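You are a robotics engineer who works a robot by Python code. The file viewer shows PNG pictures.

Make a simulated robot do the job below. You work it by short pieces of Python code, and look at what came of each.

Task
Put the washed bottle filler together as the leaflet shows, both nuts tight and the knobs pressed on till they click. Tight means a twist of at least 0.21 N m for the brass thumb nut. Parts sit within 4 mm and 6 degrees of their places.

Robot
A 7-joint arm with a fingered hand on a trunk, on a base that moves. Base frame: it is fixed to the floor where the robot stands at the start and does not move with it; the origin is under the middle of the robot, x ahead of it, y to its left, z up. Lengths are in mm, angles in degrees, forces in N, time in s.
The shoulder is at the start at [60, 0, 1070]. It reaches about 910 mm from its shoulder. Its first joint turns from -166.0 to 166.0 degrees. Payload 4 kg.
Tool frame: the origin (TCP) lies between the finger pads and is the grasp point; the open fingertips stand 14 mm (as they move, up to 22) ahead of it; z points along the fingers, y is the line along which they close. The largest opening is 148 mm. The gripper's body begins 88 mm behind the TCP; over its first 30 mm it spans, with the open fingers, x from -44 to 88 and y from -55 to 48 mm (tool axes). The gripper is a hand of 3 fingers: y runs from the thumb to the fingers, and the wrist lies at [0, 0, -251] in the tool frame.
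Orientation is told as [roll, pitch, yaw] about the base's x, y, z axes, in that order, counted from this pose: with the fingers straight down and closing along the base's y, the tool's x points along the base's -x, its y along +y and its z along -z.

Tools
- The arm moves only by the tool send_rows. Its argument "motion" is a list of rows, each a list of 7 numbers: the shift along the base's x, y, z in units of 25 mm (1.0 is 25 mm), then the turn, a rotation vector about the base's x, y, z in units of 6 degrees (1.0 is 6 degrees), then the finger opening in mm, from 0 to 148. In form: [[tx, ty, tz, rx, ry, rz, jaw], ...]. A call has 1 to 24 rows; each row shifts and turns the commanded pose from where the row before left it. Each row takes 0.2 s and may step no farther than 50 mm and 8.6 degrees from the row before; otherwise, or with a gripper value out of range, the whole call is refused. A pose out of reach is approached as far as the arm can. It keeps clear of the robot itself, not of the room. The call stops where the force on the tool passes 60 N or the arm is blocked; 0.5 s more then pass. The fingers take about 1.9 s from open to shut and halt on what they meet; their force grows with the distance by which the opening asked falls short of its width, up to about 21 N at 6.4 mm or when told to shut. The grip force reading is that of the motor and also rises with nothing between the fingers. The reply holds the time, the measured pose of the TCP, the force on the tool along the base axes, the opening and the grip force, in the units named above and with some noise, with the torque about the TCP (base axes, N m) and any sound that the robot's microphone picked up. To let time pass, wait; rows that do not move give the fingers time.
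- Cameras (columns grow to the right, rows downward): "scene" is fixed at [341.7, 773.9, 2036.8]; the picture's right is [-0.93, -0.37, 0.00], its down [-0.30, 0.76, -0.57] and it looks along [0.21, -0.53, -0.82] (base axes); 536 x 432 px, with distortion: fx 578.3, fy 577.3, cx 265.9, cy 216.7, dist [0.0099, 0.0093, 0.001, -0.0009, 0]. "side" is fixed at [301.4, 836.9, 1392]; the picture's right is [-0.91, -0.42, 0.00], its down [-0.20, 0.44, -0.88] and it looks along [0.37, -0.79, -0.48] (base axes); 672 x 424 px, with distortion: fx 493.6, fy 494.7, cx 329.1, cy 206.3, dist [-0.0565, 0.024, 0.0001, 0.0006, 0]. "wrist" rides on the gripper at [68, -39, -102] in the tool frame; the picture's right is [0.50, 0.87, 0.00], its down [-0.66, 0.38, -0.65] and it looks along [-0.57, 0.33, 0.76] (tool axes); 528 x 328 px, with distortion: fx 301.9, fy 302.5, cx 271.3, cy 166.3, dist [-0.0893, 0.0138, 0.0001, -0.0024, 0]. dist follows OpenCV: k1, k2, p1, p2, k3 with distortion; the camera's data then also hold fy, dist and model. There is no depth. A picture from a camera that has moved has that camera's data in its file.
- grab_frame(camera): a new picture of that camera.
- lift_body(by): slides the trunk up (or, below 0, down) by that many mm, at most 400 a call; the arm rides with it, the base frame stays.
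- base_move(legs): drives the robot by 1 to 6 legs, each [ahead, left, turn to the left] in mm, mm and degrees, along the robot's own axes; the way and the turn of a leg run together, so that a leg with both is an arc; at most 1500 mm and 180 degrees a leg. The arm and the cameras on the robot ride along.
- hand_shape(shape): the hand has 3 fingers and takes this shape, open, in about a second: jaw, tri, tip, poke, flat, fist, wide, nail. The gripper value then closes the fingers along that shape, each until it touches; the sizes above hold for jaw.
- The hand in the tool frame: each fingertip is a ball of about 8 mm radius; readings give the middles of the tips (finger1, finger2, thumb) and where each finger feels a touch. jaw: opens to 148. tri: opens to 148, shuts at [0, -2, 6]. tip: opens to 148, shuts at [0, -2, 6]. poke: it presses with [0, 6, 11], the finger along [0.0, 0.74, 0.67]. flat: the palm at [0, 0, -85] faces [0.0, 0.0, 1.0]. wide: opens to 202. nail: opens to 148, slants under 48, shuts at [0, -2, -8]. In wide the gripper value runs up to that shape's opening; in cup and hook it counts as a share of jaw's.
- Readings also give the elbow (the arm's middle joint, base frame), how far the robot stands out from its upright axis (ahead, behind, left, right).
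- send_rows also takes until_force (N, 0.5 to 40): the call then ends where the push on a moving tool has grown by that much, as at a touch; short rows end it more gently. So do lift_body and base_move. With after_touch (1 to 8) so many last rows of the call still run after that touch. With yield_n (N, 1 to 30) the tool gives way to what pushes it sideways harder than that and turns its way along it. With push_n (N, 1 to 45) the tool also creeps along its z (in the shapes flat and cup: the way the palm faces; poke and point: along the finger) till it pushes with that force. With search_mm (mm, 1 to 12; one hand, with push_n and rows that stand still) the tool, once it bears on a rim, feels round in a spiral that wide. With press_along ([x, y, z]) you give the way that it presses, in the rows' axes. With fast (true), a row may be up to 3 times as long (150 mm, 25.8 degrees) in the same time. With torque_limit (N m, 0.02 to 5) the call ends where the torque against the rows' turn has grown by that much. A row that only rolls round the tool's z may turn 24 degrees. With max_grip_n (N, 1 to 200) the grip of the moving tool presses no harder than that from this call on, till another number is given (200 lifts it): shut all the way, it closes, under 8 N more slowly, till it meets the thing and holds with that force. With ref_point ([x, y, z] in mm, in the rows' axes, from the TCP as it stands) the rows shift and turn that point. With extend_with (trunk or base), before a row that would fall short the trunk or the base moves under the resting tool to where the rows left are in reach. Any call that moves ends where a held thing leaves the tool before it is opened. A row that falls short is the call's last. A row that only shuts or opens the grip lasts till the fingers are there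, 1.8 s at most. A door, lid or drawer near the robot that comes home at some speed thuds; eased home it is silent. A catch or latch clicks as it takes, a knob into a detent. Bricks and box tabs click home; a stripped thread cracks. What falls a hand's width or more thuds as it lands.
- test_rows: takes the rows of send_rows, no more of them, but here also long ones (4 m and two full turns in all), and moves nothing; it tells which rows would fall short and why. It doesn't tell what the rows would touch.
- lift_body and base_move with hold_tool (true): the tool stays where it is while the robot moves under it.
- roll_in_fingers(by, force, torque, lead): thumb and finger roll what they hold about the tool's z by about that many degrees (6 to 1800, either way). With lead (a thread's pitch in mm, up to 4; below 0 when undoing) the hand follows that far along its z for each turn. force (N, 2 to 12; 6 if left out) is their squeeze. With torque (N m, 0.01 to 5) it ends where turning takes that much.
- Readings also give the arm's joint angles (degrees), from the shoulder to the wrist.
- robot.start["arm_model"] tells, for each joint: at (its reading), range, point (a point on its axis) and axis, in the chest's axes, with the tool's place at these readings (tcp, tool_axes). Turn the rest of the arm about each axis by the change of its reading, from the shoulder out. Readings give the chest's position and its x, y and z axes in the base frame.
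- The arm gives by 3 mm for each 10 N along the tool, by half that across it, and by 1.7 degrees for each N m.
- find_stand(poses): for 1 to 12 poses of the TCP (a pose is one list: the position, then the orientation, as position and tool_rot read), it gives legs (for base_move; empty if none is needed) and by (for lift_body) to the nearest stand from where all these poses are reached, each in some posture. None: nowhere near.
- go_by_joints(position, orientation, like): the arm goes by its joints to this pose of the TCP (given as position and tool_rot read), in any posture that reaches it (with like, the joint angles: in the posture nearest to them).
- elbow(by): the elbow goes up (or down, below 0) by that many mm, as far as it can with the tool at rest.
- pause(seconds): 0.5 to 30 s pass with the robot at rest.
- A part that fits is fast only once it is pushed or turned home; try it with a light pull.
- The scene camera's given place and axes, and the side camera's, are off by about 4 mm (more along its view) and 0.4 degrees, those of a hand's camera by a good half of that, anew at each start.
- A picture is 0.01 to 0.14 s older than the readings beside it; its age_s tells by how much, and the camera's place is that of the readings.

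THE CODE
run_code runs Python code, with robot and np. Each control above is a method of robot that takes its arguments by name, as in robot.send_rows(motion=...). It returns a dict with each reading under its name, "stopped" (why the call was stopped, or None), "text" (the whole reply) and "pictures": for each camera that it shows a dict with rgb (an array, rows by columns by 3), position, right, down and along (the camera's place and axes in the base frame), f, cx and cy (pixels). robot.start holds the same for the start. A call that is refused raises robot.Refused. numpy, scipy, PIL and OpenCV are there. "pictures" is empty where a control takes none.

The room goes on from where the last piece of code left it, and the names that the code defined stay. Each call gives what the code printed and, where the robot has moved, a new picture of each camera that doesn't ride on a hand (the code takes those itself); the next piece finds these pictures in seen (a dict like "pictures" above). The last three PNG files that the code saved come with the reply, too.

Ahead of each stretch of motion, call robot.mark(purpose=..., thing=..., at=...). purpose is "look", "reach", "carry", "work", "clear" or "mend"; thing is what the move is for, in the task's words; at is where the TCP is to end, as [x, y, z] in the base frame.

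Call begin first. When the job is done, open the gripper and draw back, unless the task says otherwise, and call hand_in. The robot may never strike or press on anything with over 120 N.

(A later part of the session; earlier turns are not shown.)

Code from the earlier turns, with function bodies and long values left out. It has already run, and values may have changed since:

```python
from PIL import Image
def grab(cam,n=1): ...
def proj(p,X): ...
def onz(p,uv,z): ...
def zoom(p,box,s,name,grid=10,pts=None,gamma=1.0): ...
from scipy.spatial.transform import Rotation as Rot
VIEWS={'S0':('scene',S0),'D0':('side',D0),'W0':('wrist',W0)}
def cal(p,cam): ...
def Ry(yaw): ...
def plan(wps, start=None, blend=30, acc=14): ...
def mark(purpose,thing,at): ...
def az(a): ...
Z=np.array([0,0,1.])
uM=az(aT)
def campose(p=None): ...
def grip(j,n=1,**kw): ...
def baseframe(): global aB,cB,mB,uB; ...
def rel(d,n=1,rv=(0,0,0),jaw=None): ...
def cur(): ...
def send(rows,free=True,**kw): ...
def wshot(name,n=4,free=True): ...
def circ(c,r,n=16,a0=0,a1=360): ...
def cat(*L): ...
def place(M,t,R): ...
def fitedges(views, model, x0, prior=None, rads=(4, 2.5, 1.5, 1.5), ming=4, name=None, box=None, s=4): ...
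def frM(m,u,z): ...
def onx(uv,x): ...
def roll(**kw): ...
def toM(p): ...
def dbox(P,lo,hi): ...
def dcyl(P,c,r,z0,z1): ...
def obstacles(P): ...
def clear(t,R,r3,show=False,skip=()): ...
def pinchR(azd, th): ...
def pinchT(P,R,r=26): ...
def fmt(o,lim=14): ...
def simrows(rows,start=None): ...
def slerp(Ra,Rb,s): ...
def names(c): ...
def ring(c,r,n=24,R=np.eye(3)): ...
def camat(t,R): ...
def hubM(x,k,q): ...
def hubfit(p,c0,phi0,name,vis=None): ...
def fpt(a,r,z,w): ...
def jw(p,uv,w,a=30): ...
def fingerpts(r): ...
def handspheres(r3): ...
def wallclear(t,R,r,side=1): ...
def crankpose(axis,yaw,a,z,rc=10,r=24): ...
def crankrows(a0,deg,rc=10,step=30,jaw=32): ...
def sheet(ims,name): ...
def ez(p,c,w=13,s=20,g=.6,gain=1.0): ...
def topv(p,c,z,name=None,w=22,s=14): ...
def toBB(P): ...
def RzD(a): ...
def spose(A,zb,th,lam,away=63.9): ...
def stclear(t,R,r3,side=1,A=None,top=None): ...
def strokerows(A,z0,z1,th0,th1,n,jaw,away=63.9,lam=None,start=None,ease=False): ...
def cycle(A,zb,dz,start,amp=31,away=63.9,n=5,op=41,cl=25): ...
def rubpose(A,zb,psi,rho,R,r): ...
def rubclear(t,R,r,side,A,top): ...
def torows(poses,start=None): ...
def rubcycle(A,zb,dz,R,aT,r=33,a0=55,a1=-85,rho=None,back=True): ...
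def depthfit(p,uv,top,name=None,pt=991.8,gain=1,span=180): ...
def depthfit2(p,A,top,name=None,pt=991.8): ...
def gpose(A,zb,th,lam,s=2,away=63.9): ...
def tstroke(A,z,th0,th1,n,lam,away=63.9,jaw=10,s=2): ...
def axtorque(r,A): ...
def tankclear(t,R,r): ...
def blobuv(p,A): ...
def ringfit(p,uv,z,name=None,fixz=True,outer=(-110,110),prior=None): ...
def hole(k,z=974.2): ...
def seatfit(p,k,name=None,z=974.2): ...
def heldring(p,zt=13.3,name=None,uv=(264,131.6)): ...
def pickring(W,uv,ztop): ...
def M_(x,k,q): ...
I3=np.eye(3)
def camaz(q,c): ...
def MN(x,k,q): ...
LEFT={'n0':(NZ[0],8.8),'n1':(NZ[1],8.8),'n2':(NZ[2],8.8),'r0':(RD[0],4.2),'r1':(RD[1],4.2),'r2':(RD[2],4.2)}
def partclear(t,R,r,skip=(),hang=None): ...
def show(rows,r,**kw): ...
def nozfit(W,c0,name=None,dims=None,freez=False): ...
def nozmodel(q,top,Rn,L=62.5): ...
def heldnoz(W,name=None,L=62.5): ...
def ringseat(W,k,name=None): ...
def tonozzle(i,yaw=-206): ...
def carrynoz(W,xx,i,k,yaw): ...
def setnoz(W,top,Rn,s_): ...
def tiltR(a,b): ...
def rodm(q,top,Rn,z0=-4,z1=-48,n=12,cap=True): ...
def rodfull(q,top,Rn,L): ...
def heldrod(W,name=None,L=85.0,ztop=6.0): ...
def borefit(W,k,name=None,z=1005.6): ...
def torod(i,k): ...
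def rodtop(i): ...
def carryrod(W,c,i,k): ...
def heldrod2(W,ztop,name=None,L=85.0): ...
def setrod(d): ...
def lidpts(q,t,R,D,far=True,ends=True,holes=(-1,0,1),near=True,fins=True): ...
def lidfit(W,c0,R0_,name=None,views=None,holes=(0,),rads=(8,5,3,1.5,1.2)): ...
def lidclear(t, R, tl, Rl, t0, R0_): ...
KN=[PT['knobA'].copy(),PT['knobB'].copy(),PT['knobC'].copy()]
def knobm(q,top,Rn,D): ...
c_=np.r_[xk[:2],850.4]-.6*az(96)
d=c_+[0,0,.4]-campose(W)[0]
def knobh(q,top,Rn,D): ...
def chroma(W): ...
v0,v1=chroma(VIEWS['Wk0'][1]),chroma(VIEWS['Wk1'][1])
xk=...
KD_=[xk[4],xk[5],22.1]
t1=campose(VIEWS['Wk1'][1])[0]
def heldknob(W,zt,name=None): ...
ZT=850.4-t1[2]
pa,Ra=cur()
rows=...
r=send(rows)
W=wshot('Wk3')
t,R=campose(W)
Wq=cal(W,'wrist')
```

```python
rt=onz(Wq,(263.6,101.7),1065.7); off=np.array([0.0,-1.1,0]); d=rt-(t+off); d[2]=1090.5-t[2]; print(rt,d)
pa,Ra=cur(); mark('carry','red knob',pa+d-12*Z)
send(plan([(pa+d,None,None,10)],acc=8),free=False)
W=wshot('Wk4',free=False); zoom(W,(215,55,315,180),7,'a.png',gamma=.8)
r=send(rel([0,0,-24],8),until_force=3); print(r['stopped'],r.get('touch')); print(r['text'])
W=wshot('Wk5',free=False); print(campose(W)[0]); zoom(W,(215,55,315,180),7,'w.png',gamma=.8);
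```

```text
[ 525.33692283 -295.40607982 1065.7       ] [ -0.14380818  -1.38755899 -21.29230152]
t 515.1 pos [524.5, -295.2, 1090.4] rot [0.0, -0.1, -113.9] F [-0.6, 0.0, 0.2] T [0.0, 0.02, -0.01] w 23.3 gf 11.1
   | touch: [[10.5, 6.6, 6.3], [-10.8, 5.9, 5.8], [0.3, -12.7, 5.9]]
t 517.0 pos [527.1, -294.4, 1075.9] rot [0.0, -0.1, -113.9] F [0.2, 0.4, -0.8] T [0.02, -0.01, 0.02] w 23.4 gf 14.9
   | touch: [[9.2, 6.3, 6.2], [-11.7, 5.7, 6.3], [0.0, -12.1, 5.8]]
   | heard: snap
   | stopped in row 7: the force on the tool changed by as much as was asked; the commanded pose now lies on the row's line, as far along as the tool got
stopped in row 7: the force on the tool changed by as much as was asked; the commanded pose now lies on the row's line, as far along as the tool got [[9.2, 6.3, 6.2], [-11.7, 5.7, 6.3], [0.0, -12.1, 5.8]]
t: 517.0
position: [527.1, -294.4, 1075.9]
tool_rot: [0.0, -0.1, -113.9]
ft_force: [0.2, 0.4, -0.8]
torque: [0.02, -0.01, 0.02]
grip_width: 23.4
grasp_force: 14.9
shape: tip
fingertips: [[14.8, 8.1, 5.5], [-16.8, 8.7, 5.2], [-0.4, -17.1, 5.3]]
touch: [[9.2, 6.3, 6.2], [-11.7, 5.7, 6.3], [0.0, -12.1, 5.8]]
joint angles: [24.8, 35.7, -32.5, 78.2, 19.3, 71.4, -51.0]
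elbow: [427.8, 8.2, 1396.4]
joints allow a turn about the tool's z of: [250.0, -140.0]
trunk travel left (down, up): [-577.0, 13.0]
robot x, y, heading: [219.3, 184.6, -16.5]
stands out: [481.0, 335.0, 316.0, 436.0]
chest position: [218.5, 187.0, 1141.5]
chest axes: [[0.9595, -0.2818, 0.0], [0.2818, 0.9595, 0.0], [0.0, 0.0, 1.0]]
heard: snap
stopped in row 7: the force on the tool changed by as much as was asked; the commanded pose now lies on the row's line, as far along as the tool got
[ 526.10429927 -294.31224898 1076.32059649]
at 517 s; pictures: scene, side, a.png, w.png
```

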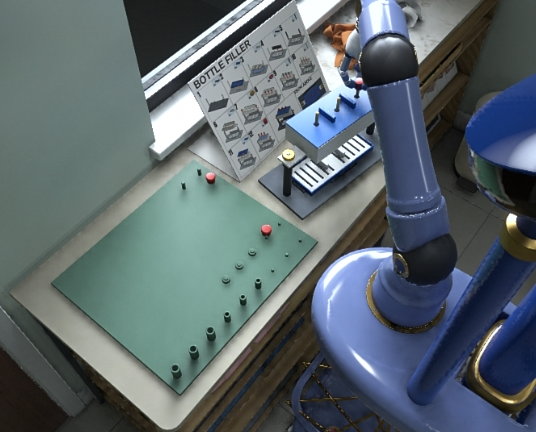

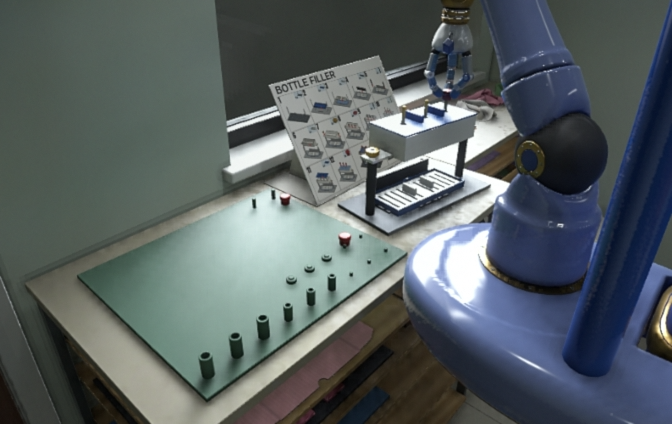

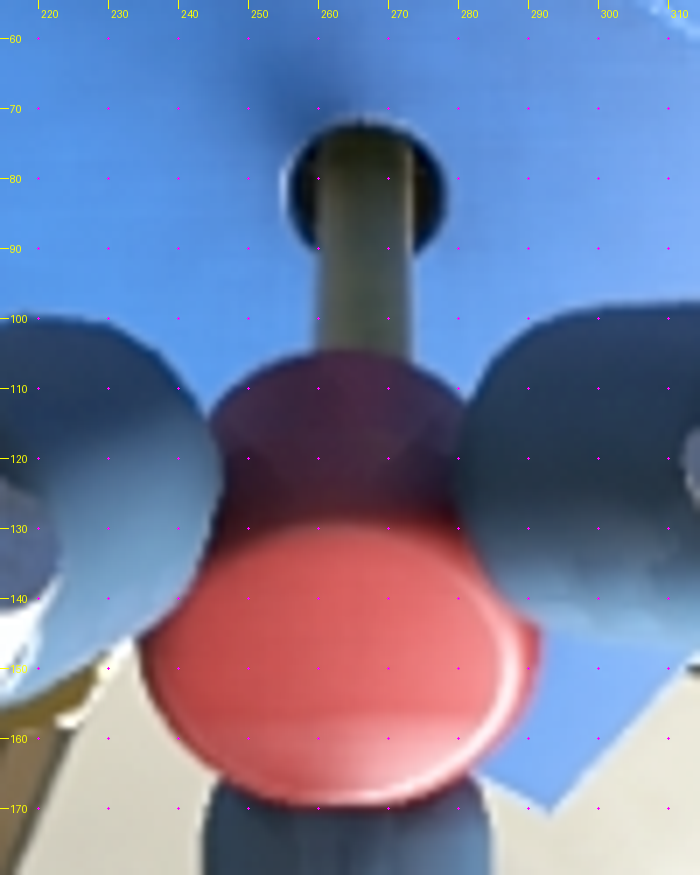

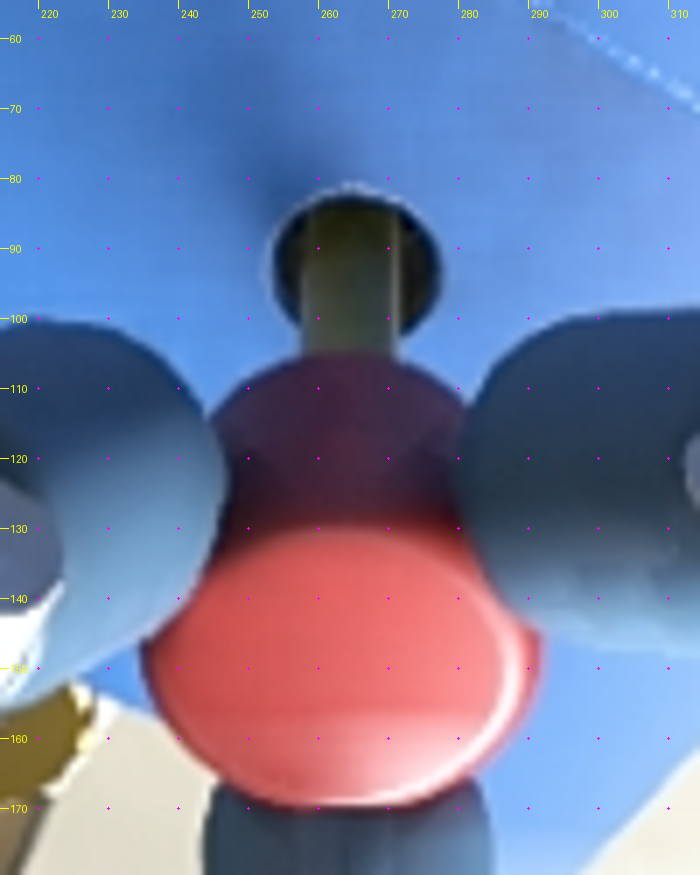

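```python
pa,Ra=cur(); mark('work','red knob',pa-2*Z)
r=send(rel([0,0,-8],8),until_force=12); print(r['stopped'],r.get('touch'),r['ft_force'],r['fingertips'])
W=wshot('Wk6',free=False); print(campose(W)[0]); zoom(W,(215,55,315,180),7,'w.png',gamma=.8);
```

```text
t 519.1 pos [524.2, -294.6, 1075.1] rot [0.0, -0.1, -113.9] F [-0.1, 0.7, 4.0] T [0.01, 0.01, -0.02] w 23.5 gf 16.3
   | touch: [[9.4, 6.3, 5.9], [-11.6, 6.1, 4.5], [0.6, -11.7, 5.8]]
   | stopped in row 8: the force on the tool changed by as much as was asked; the commanded pose now lies on the row's line, as far along as the tool got
stopped in row 8: the force on the tool changed by as much as was asked; the commanded pose now lies on the row's line, as far along as the tool got [[9.4, 6.3, 5.9], [-11.6, 6.1, 4.5], [0.6, -11.7, 5.8]] [-0.1, 0.7, 4.0] [[14.8, 8.1, 5.5], [-16.8, 8.7, 5.2], [-0.4, -17.1, 5.3]]
[ 524.70574284 -294.84191913 1075.20097864]
at 519 s; pictures: scene, side, w.png
```

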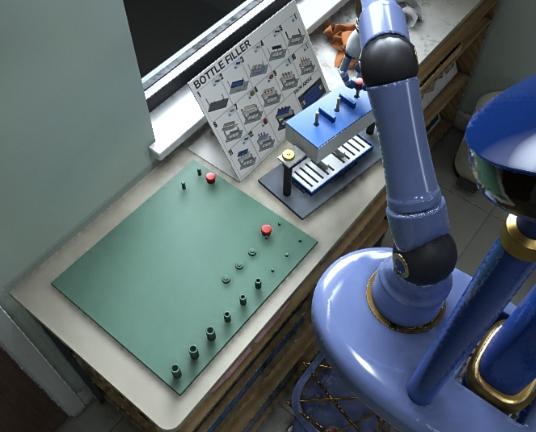

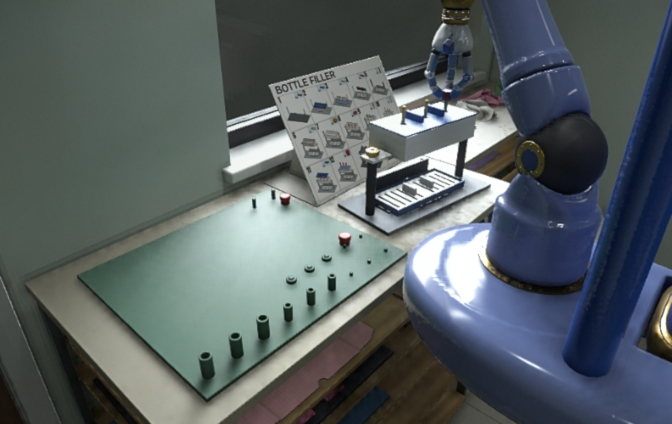

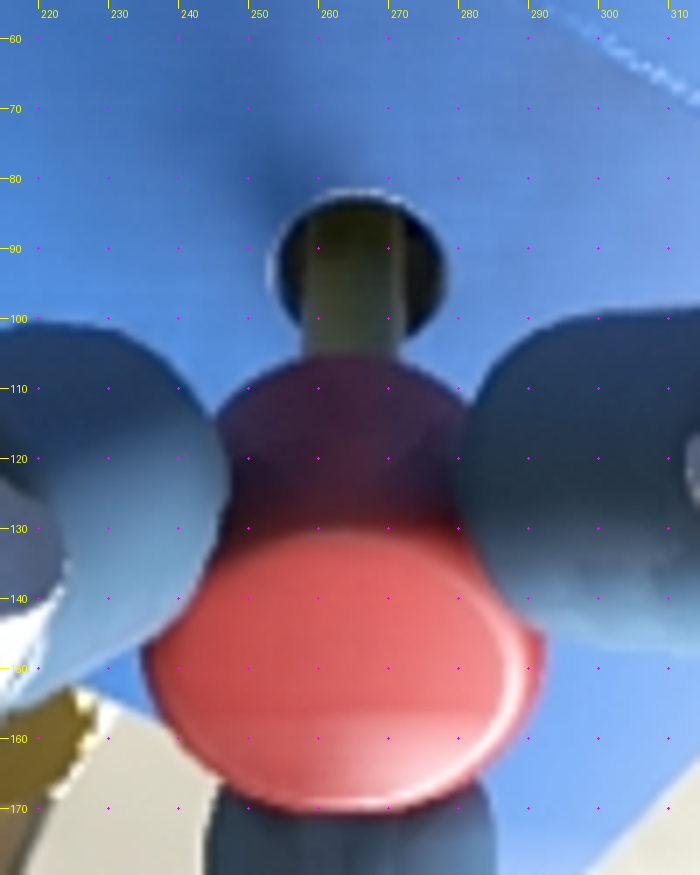

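```python
pa,Ra=cur(); mark('work','red knob',pa+6.5*Z)
send(rel([0,0,6.5],2),free=False)
r=robot.pause(seconds=1.5); print(r['text'].split('\n')[:4],r.get('mean force'))
W=wshot('Wk7',free=False); zoom(W,(215,55,315,180),7,'w.png',gamma=.6);
mark('work','red knob',pa+.5*Z)
r=send(rel([0,0,-6],3),free=False); print(r['ft_force'])
mark('clear','red knob',np.r_[pa[:2],1108])
r=grip(32,2)
r=send(plan([(np.r_[pa[:2],1108],None,None,16)],acc=9))
r=robot.pause(seconds=1.0); print(r['text'].split('\n')[:4],r.get('mean force'))
W=wshot('Wk8'); zoom(W,(215,45,315,150),8,'a.png',gamma=.8);
print([ (k,VIEWS[k][1]['r']['ft_force'][2]) for k in VIEWS if k.startswith(('Wk','Wr','Wn'))])
```

```text
t 519.9 pos [525.2, -294.5, 1081.1] rot [0.0, -0.1, -113.9] F [0.4, 0.2, -0.7] T [0.0, -0.03, 0.01] w 23.4 gf 11.3
   | touch: [[10.1, 6.5, 5.6], [-11.0, 5.5, 6.1], [-0.1, -11.6, 6.0]]
['t: 521.4', 'position: [525.1, -294.4, 1081.0]', 'tool_rot: [0.0, -0.1, -113.9]', 'ft_force: [-0.4, -0.4, -0.2]'] [0.06, 0.14, -0.49]
t 522.4 pos [525.7, -294.2, 1076.6] rot [0.0, -0.1, -113.9] F [-0.3, 0.2, 2.5] T [0.02, 0.03, 0.01] w 23.1 gf 15.9
   | touch: [[9.9, 7.5, 5.6], [-10.5, 5.4, 5.5], [0.0, -12.3, 6.5]]
[-0.3, 0.2, 2.5]
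t 523.9 pos [526.0, -294.7, 1074.6] rot [0.0, -0.1, -113.9] F [-0.6, 0.4, 0.0] T [-0.01, 0.0, -0.01] w 31.0 gf 0.0
   | mean force: [-0.28, 0.02, 1.33]
   tips [[20.6, 10.4, 4.6], [-20.0, 11.7, 5.6], [-0.9, -23.5, 5.7]]
t 525.1 pos [525.9, -295.5, 1105.4] rot [0.0, -0.1, -113.9] F [-0.8, 0.1, 0.3] T [-0.02, -0.01, -0.01] w 31.6 gf 0.0
   track err [-0.2 -0.8 -2. ] [-0.04 -0.04  0.05]
['t: 526.1', 'position: [526.1, -295.3, 1105.4]', 'tool_rot: [0.0, -0.1, -113.9]', 'ft_force: [-0.3, 1.2, 0.5]'] [0.22, 0.12, -0.03]
[('Wn1', -0.2), ('Wnh1', 0.5), ('Wnc1', -0.9), ('Wn0', -0.4), ('Wnh0', -0.3), ('Wnc0', -1.4), ('Wn9', 0.0), ('Wr0', -0.7), ('Wr1', 0.7), ('Wr2', -0.2), ('Wr3', -0.5), ('Wr4', 0.8), ('Wrp-1', 0.5), ('Wrh1', -0.4), ('Wrc1', 0.2), ('Wrp0', -0.4), ('Wrh2', -0.3), ('Wrc2', -0.2), ('Wrp1', -0.8), ('Wk0', 0.2), ('Wk1', 0.5), ('Wk2', 0.4), ('Wk3', 0.4), ('Wk4', 0.2), ('Wk5', -0.8), ('Wk6', 4.0), ('Wk7', -0.7), ('Wk8', 0.3)]
at 526 s; pictures: scene, side, w.png, a.png
```

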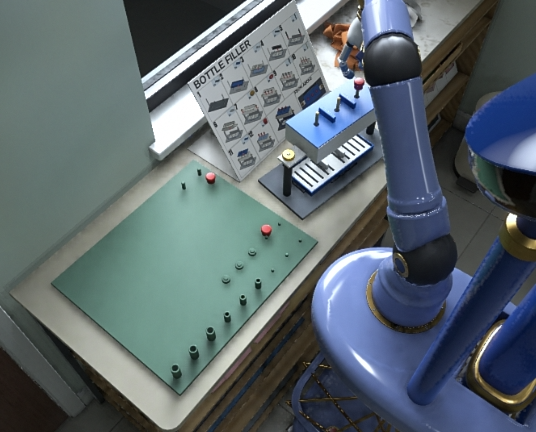

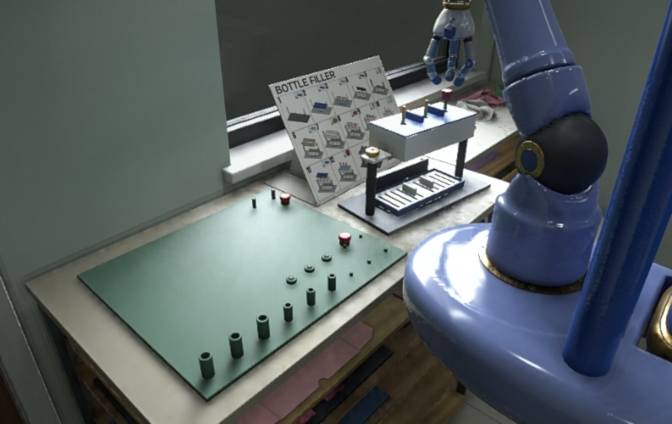

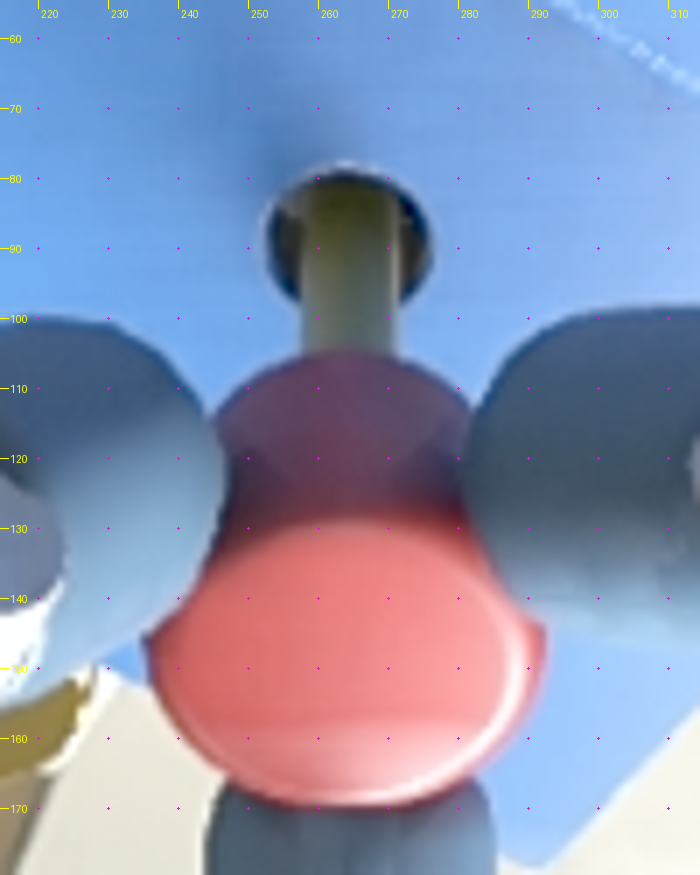

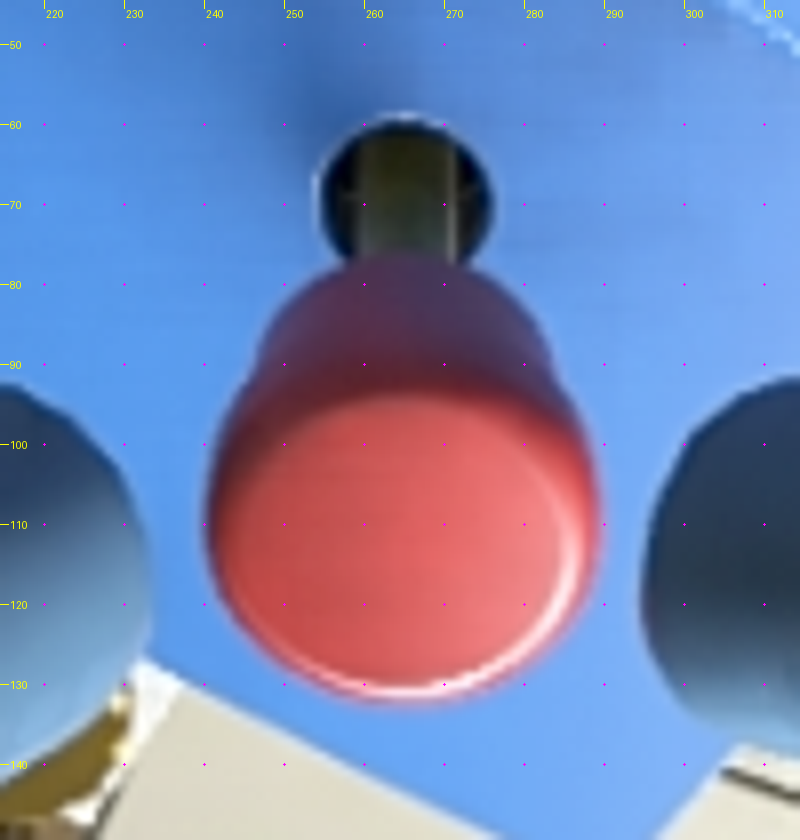

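```python
LEFT['t-1']=(hole(-1,1077),13)
pa,Ra=cur(); hov=np.r_[KN[1][:2],885]
rows=plan([(np.r_[pa[:2],1110]+20*uB,None,None,35),(np.array([600,-110,1104.]),None,None,47),(np.array([628,25,1030.]),None,None,47),(hov+[0,0,45],-114,32,40),(hov,-114,32,22)],acc=12)
cl=[partclear(p,R,24) for p,R,j in simrows(rows)]; print(cl); assert min(c[1] for c in cl)>12
mark('reach','red knob',np.r_[KN[1][:2],851]); r=send(rows)
def knobtop(W,c0,name=None):
    q=cal(W,'wrist'); q['rgbf']=W['rgbf']; v=chroma(W)
    x=fitedges([v],lambda x,k,q: knobh(q,np.r_[x[:2],c0[2]],I3,KD_),c0[:2],prior=[3,3],rads=(5,3,1.5,1.2),name=name); c=np.r_[x,c0[2]]; print(c-campose(W)[0]); return c
W=wshot('Wk10'); c_=knobtop(W,np.r_[KN[1][:2],850.4],'a.png'); zoom(W,(215,45,315,150),8,'w.png',gamma=.7);
```

```text
[('t-1', 16.6), ('t-1', 17.1), ('t0', 30.9), ('t1', 25.4), ('t1', 23.9), ('t1', 37.5), ('tank', 50.9), ('post', 52.2), ('post', 55.3), ('post', 50.4), ('post', 43.3), ('post', 46.5), ('post', 48.1), ('post', 48.2), ('post', 48.2)]
t 529.6 pos [631.7, 45.6, 885.0] rot [0.1, -0.1, -113.8] F [0.5, -0.3, 0.2] T [-0.02, 0.03, -0.02] w 31.6 gf 0.0
   track err [0.5 0.4 0.2] [ 0.1 -0.1  0.2]
fit [631.82  42.94] sd [0.08 0.07] n 29 med 0.13 out 0
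[ -0.03449454  -1.78653447 -34.74393415]
at 530 s; pictures: scene, side, a.png, w.png
```

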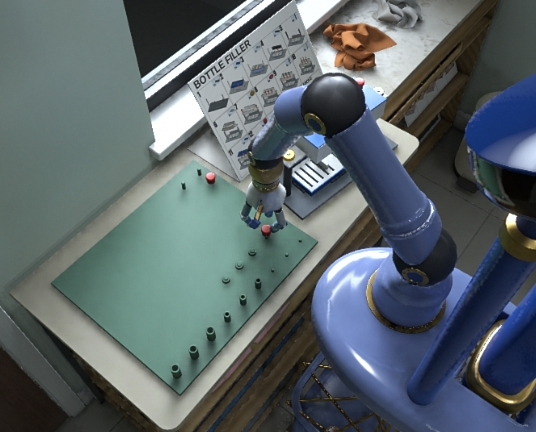

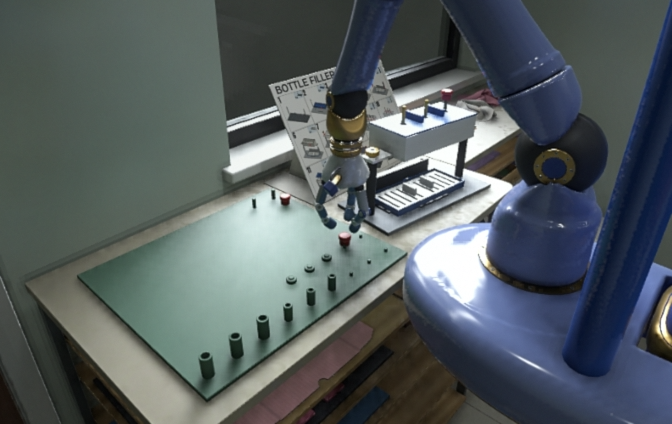

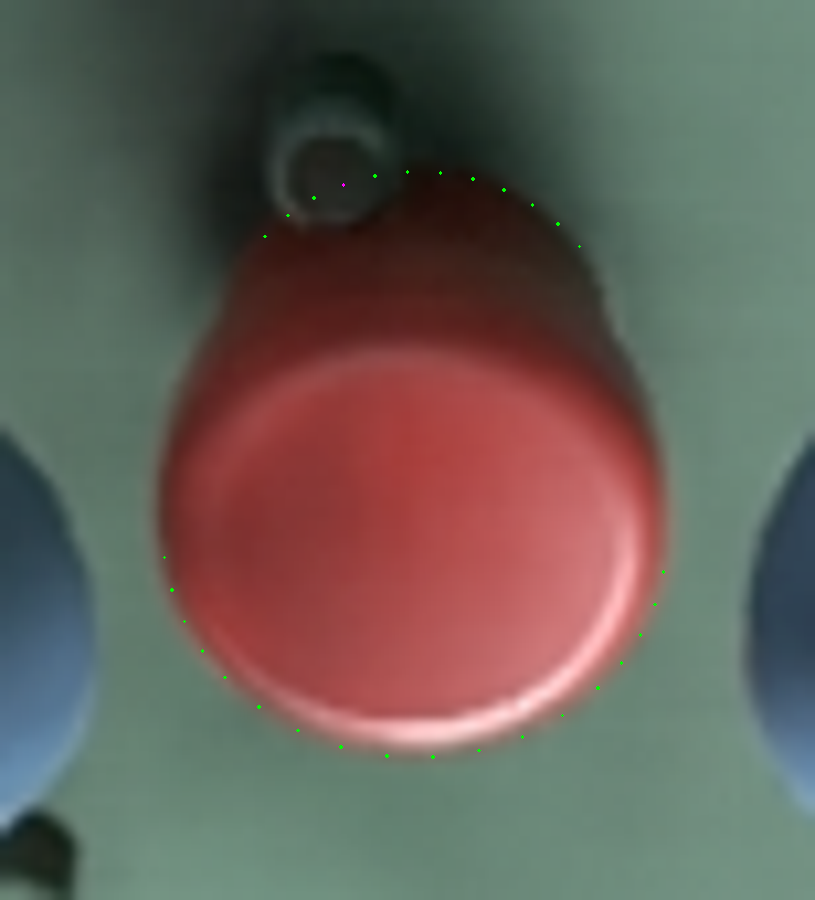

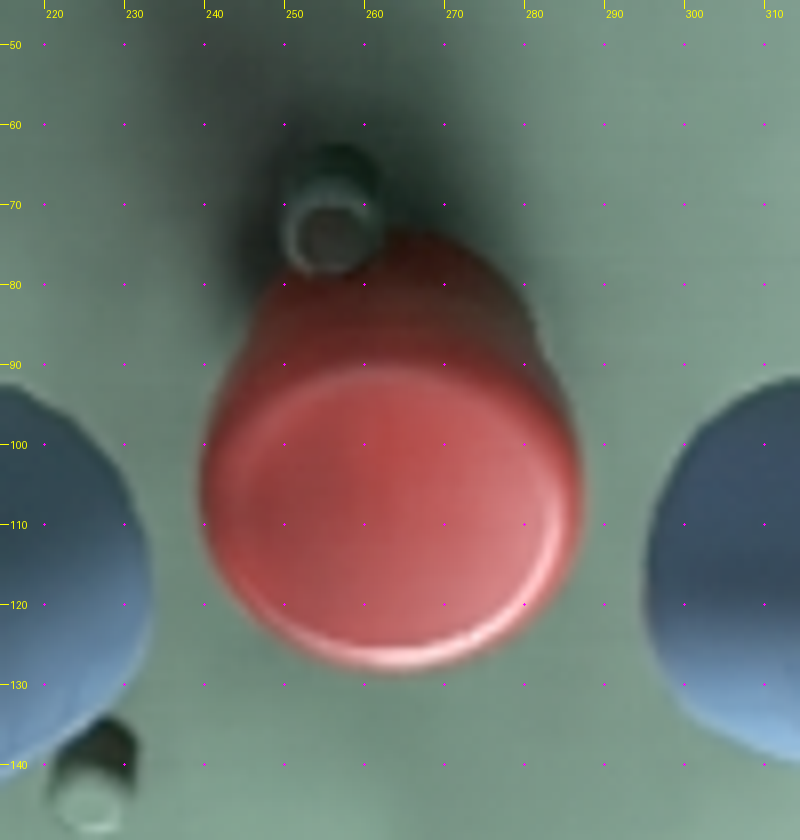

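```python
d=c_+.5*az(96)+[0,0,.6]-campose(W)[0]; pa,Ra=cur(); mark('reach','red knob',pa+d)
send(plan([(pa+d,None,None,16)],acc=9),free=False)
r=grip(8,3,max_grip_n=16); print(r.get('touch'),r['grip_width'],r['ft_force'])
W=wshot('Wk11',free=False); zoom(W,(215,85,315,190),6,'a.png',gamma=.7); ZT=850.4-campose(W)[0][2]; print(ZT)
assert all(x is not None for x in r['touch'])
pa,Ra=cur(); mark('carry','red knob',hole(0,1075))
rows=plan([(pa+[0,0,70],None,None,30),(np.array([626,25,1050.]),None,None,47),(np.array([604,-75,1118.]),None,None,47),(hole(0,1120)+15*uB,None,None,42),(hole(0,1113),None,None,20)],acc=11)
cl=[partclear(p,R,19,hang=(23,11)) for p,R,j in simrows(rows)]; print(min(cl,key=lambda c:c[1])); assert min(c[1] for c in cl)>12
r=send(rows); print(r.get('touch'),r['fingertips'])
W=wshot('Wk12'); t,R=campose(W); Wq=cal(W,'wrist')
zoom(W,(215,45,315,180),7,'w.png',gamma=.8,pts=proj(Wq,[hole(0,1065.7),hole(0,1027)]));
```

```text
t 530.8 pos [630.0, 43.7, 850.7] rot [0.1, -0.1, -113.8] F [-0.4, 0.3, -1.2] T [0.04, -0.01, 0.04] w 31.6 gf 0.0
t 532.2 pos [630.0, 43.7, 850.6] rot [0.1, -0.2, -113.8] F [0.2, -0.2, -0.9] T [-0.01, -0.01, 0.01] w 19.8 gf 16.4
   | mean force: [-0.27, 0.2, 0.18]
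   | touch: [[11.1, 7.2, 6.6], [-10.1, 6.9, 7.0], [0.0, -12.5, 6.3]]
   tips [[16.9, 10.2, 5.5], [-15.2, 9.2, 6.5], [-0.3, -16.4, 6.1]]
[[11.1, 7.2, 6.6], [-10.1, 6.9, 7.0], [0.0, -12.5, 6.3]] 19.8 [0.2, -0.2, -0.9]
-0.9731858832782336
('t0', 24.0)
t 535.7 pos [555.5, -230.5, 1112.3] rot [0.1, -0.1, -113.8] F [0.2, 0.4, -0.7] T [0.04, -0.03, 0.03] w 19.3 gf 16.3
   | touch: [[11.9, 7.3, 7.6], [-9.0, 7.3, 6.9], [0.0, -11.2, 5.7]]
   track err [-0.4  1.5 -0.4] [ 0.05 -0.02  0.11]
[[11.9, 7.3, 7.6], [-9.0, 7.3, 6.9], [0.0, -11.2, 5.7]] [[16.9, 10.2, 5.5], [-15.2, 9.2, 6.5], [0.2, -16.1, 4.6]]
at 536 s; pictures: scene, side, a.png, w.png
```

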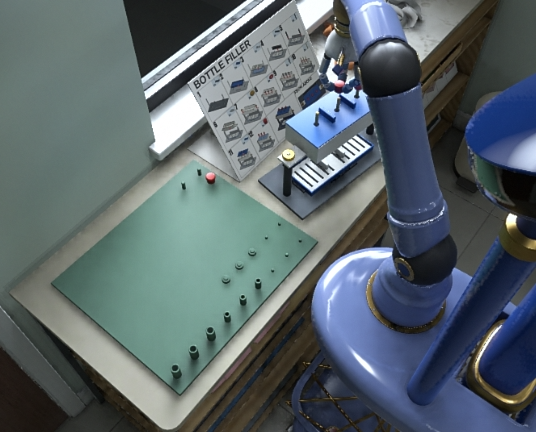

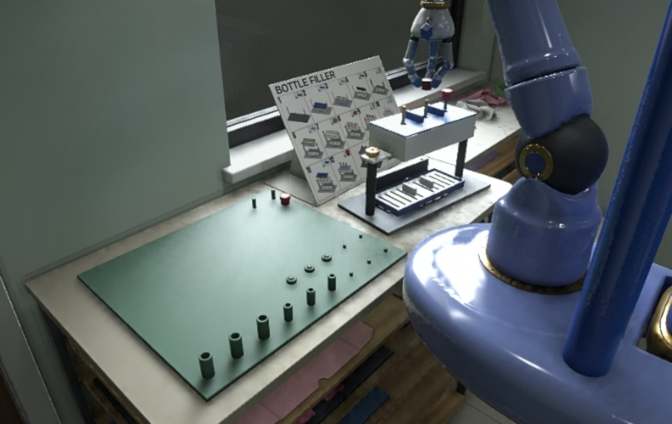

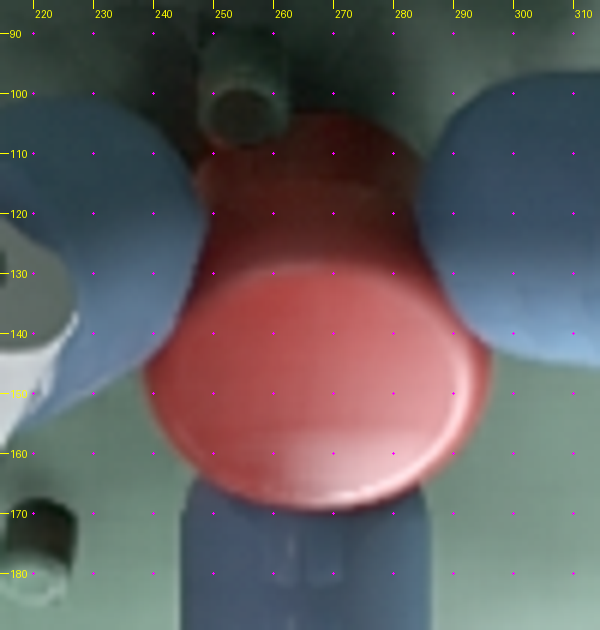

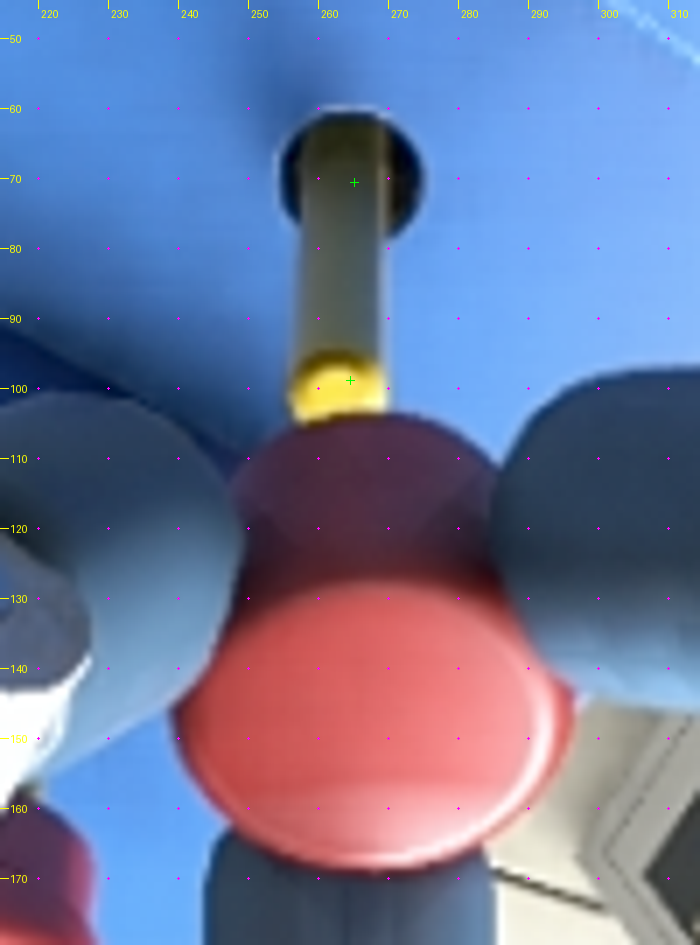

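```python
def pressknob(rt,off,zt):
    d=rt-(t+off); d[2]=1065.7+3.5+22.1-zt-t[2]; print(rt,d)
    pa,Ra=cur(); mark('carry','red knob',pa+d)
    send(plan([(pa+d,None,None,10)],acc=8),free=False)
    W=wshot('Wtmp',free=False); zoom(W,(215,55,315,180),6,'a.png',gamma=.8)
    pa,Ra=cur(); mark('work','red knob',pa-15*Z)
    r=send(rel([0,0,-12],4),until_force=2.5)
    if not r['stopped']: r=send(rel([0,0,-13.5],9),until_force=12)
    W=wshot('Wtmp2',free=False); print(campose(W)[0]); zoom(W,(215,55,315,180),6,'w.png',gamma=.8); return r
r=pressknob(onz(Wq,(262.8,100.6),1065.7),np.array([1.8,-.9,0]),-.5)
```

```text
[ 555.3226004  -233.23743427 1065.7       ] [ -2.41451663  -1.45195921 -20.86940089]
t 536.7 pos [554.3, -232.3, 1092.6] rot [0.1, 0.0, -113.9] F [-0.3, 0.3, 0.3] T [-0.02, 0.0, 0.02] w 19.3 gf 16.4
   | touch: [[11.9, 6.2, 7.1], [-8.9, 7.1, 7.1], [-0.7, -10.5, 5.8]]
t 537.8 pos [554.6, -231.2, 1078.6] rot [0.1, 0.0, -113.9] F [-0.4, -0.1, 0.0] T [-0.01, -0.01, -0.01] w 19.6 gf 16.1
   | touch: [[12.5, 6.6, 6.7], [-9.7, 7.5, 6.0], [-0.1, -10.3, 5.1]]
   track err [ 0.6  1.1 -0.5] [-0.02  0.01 -0.01]
t 540.0 pos [554.1, -233.2, 1075.6] rot [0.1, -0.1, -113.9] F [0.0, -0.7, 3.3] T [0.02, -0.03, 0.01] w 20.3 gf 16.1
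   | touch: [[11.9, 6.9, 6.1], [-10.3, 7.8, 5.7], [-0.3, -10.8, 5.8]]
   | heard: snap
   | stopped in row 8: the force on the tool changed by as much as was asked; the commanded pose now lies on the row's line, as far along as the tool got
[ 554.25143428 -233.62289414 1076.04439289]
at 540 s; pictures: scene, side, a.png, w.png
```

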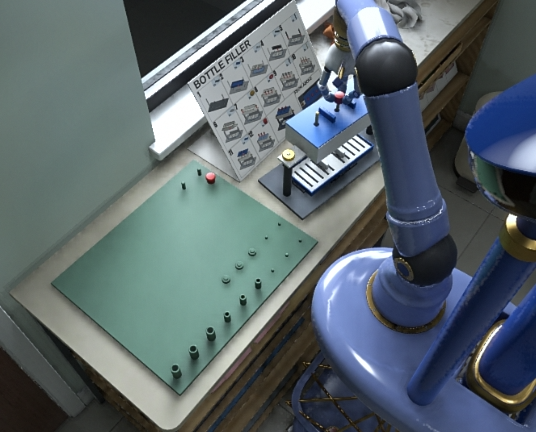

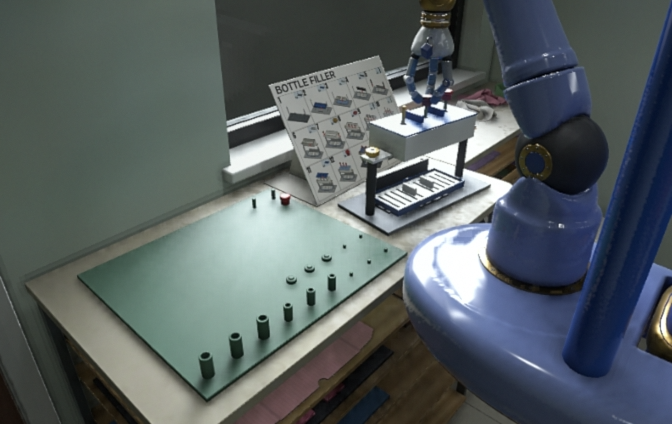

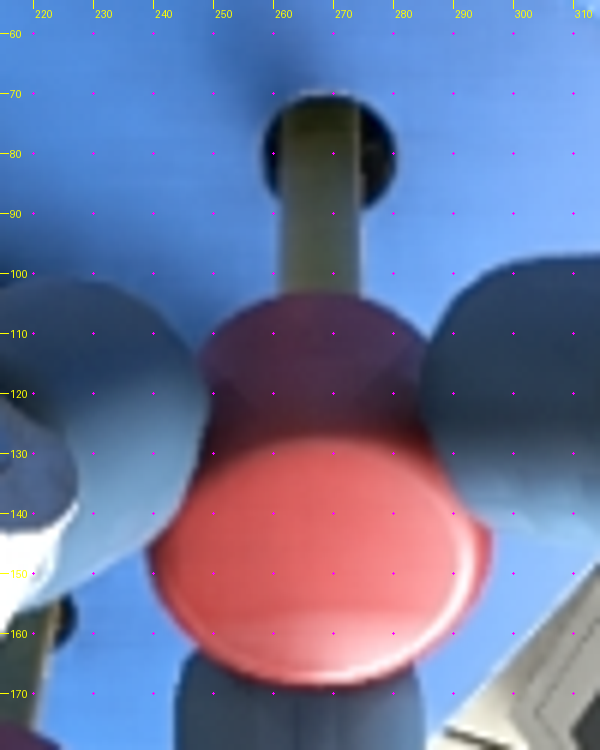

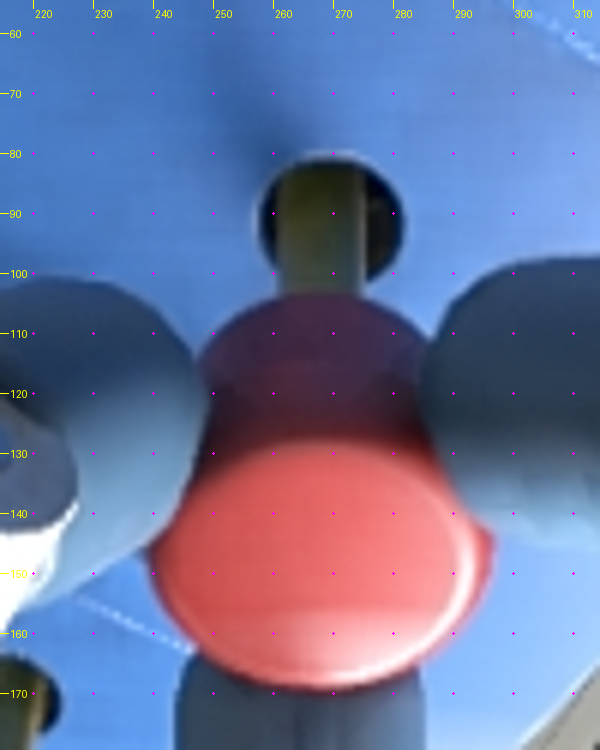

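```python
def pullcheck(ztop=1108):
    pa,Ra=cur(); mark('work','red knob',pa+6*Z)
    send(rel([0,0,6],2),free=False)
    r=robot.pause(seconds=1.2); f=r.get('mean force'); print('pull',f)
    mark('work','red knob',pa+Z); r=send(rel([0,0,-5.2],3),free=False)
    return f
f=pullcheck()
if f[2]<-.25:
    pa,Ra=cur(); mark('clear','red knob',np.r_[pa[:2],1108]); grip(32,2); send(plan([(np.r_[pa[:2],1108],None,None,16)],acc=9))
    W=wshot('Wk13'); Image.fromarray(W['rgb']).resize((1056,656),Image.BICUBIC).save('w.png'); LEFT['t0']=(hole(0,1077),13)
S=grab('side',10); C=grab('scene',10); Sq=cal(S,'side'); Cq=cal(C,'scene'); Sq['rgbf']=S['rgbf']; Cq['rgbf']=C['rgbf']
# knob C and the leaflet's left edge
Lf=[frM(748+0.574*(z-830),147,z) for z in (830,900,950,1000,1050,1100)]
sheet([zoom(S,(245,70,345,220),6,None,gamma=.8,pts=proj(Sq,Lf+[KN[2]])),zoom(C,(170,65,260,200),6.6,None,gamma=.8,pts=proj(Cq,Lf+[KN[2]]))],'a.png'); print(toM(KN[2]))
```

```text
t 540.6 pos [553.6, -233.8, 1080.3] rot [0.1, -0.1, -113.9] F [0.7, 0.3, -0.1] T [0.01, -0.02, 0.0] w 20.3 gf 16.4
   | touch: [[12.3, 6.8, 5.6], [-10.4, 6.8, 6.2], [0.6, -10.8, 6.1]]
pull [-0.01, 0.05, -0.19]
t 542.7 pos [554.8, -232.2, 1076.3] rot [0.1, -0.1, -113.8] F [0.1, -0.3, 0.8] T [0.0, 0.01, 0.01] w 20.3 gf 16.5
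   | touch: [[13.1, 7.0, 6.5], [-10.5, 7.4, 6.7], [-0.7, -10.4, 6.1]]
[806.68902484 195.98416253 850.02384825]
at 543 s; pictures: scene, side, a.png
```

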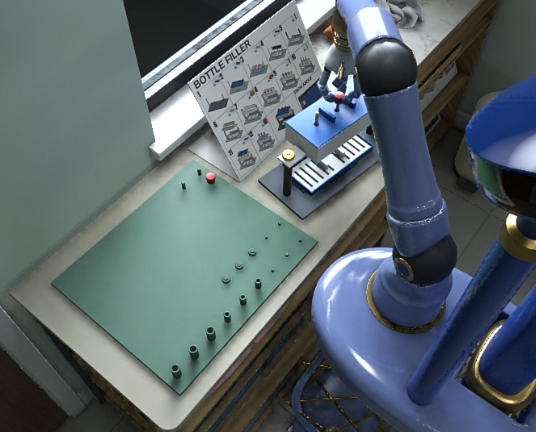

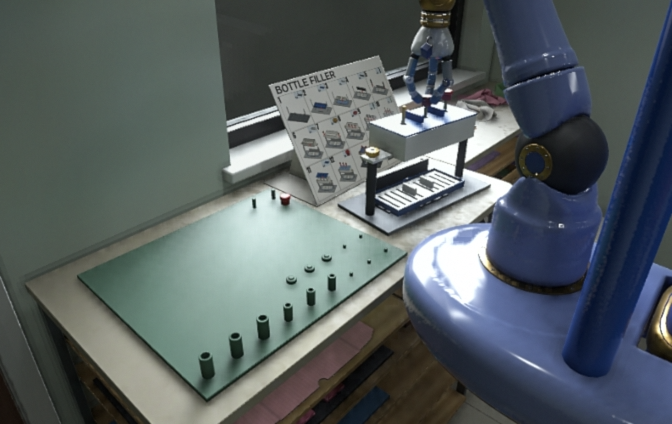

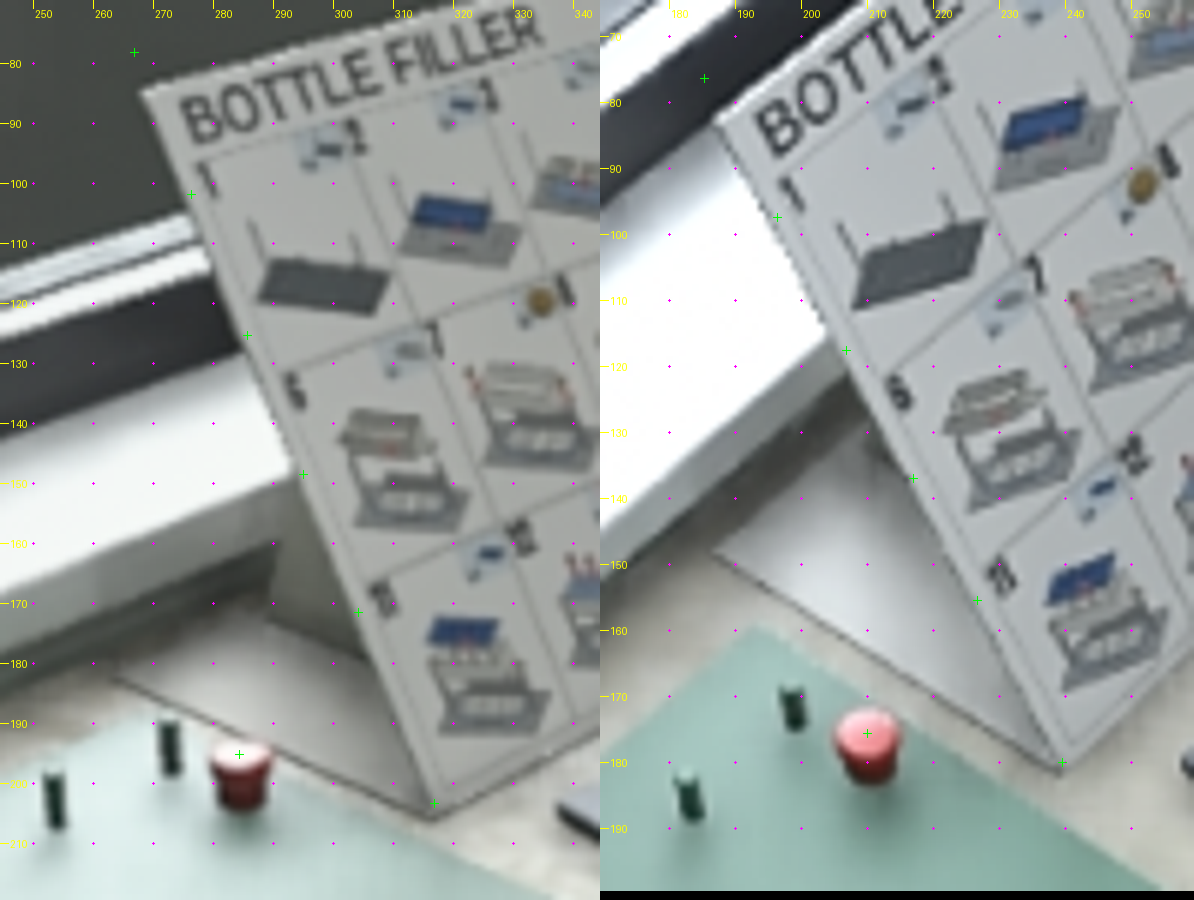

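```python
pa,Ra=cur(); mark('clear','red knob',np.r_[pa[:2],1108]); grip(32,2); send(plan([(np.r_[pa[:2],1108],None,None,16)],acc=9))
r=robot.pause(seconds=1.2); print('zero',r.get('mean force'))
W=wshot('Wk13'); Image.fromarray(W['rgb']).resize((1056,656),Image.BICUBIC).save('w.png'); LEFT['t0']=(hole(0,1077),13)
S=grab('side',10); Sq=cal(S,'side'); zoom(S,(385,80,465,135),14,'a.png',gamma=.8,pts=proj(Sq,[hole(k,1076) for k in (-1,0)]+[hole(1,1065.7)]))
gC=np.r_[KN[2][:2],850.6]
for yaw in (-86,-90,-206):
  for lean in (0,4,6):
    Rg=Rot.from_rotvec(np.radians(lean)*np.cross(Z,uM)).as_matrix()@Ry(yaw)
    c=clear(gC-6*Z-6*Rg[:,2],Rg,[23.5]*3); c.pop('knobC'); c.pop('table'); print(yaw,lean,(-Rg[:,2]@uM).round(3),sorted([(float(v[0]),k,str(v[1])) for k,v in c.items()])[:4])
```

```text
t 544.0 pos [554.8, -232.3, 1075.9] rot [0.1, -0.1, -113.8] F [-0.3, -0.5, 0.0] T [-0.02, 0.03, -0.01] w 30.9 gf 0.1
   | mean force: [-0.1, -0.02, 0.65]
   tips [[20.8, 11.8, 6.4], [-20.1, 11.6, 5.1], [0.0, -23.1, 5.1]]
t 545.1 pos [551.8, -233.7, 1105.8] rot [0.1, -0.1, -113.8] F [-0.4, 0.2, 0.4] T [-0.01, 0.0, 0.02] w 31.0 gf 0.2
   track err [-1.6 -1.2 -1.2] [ 0.08 -0.12  0.09]
zero [0.03, 0.05, 0.23]
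-86 0 0.0 [(1.3, 'leaf', 'body'), (7.1, 'mat', 'f0nail'), (13.5, 'peg1', 'f1s0'), (27.3, 'peg2', 'f0s1')]
-86 4 0.07 [(5.4, 'mat', 'f0nail'), (8.4, 'leaf', 'body'), (13.0, 'peg1', 'f1s0'), (25.8, 'peg2', 'f0s1')]
-86 6 0.105 [(4.6, 'mat', 'f0nail'), (12.0, 'leaf', 'body'), (12.8, 'peg1', 'f1s0'), (25.1, 'peg2', 'f0s1')]
-90 0 0.0 [(1.5, 'leaf', 'body'), (7.1, 'mat', 'f0nail'), (15.5, 'peg1', 'f1s0'), (25.4, 'peg2', 'f0s1')]
-90 4 0.07 [(5.4, 'mat', 'f0nail'), (8.6, 'leaf', 'body'), (15.1, 'peg1', 'f1s0'), (23.7, 'peg2', 'f0s1')]
-90 6 0.105 [(4.6, 'mat', 'f0nail'), (12.3, 'leaf', 'body'), (14.9, 'peg1', 'f1s0'), (22.9, 'peg2', 'f0s1')]
-206 0 0.0 [(1.3, 'leaf', 'body'), (7.1, 'mat', 'f0nail'), (13.5, 'peg1', 'f0s0'), (27.3, 'peg2', 'f2s1')]
-206 4 0.07 [(5.4, 'mat', 'f2nail'), (8.4, 'leaf', 'body'), (13.0, 'peg1', 'f0s0'), (25.8, 'peg2', 'f2s1')]
-206 6 0.105 [(4.6, 'mat', 'f2nail'), (12.0, 'leaf', 'body'), (12.8, 'peg1', 'f0s0'), (25.1, 'peg2', 'f2s1')]
at 546 s; pictures: scene, side, w.png, a.png
```

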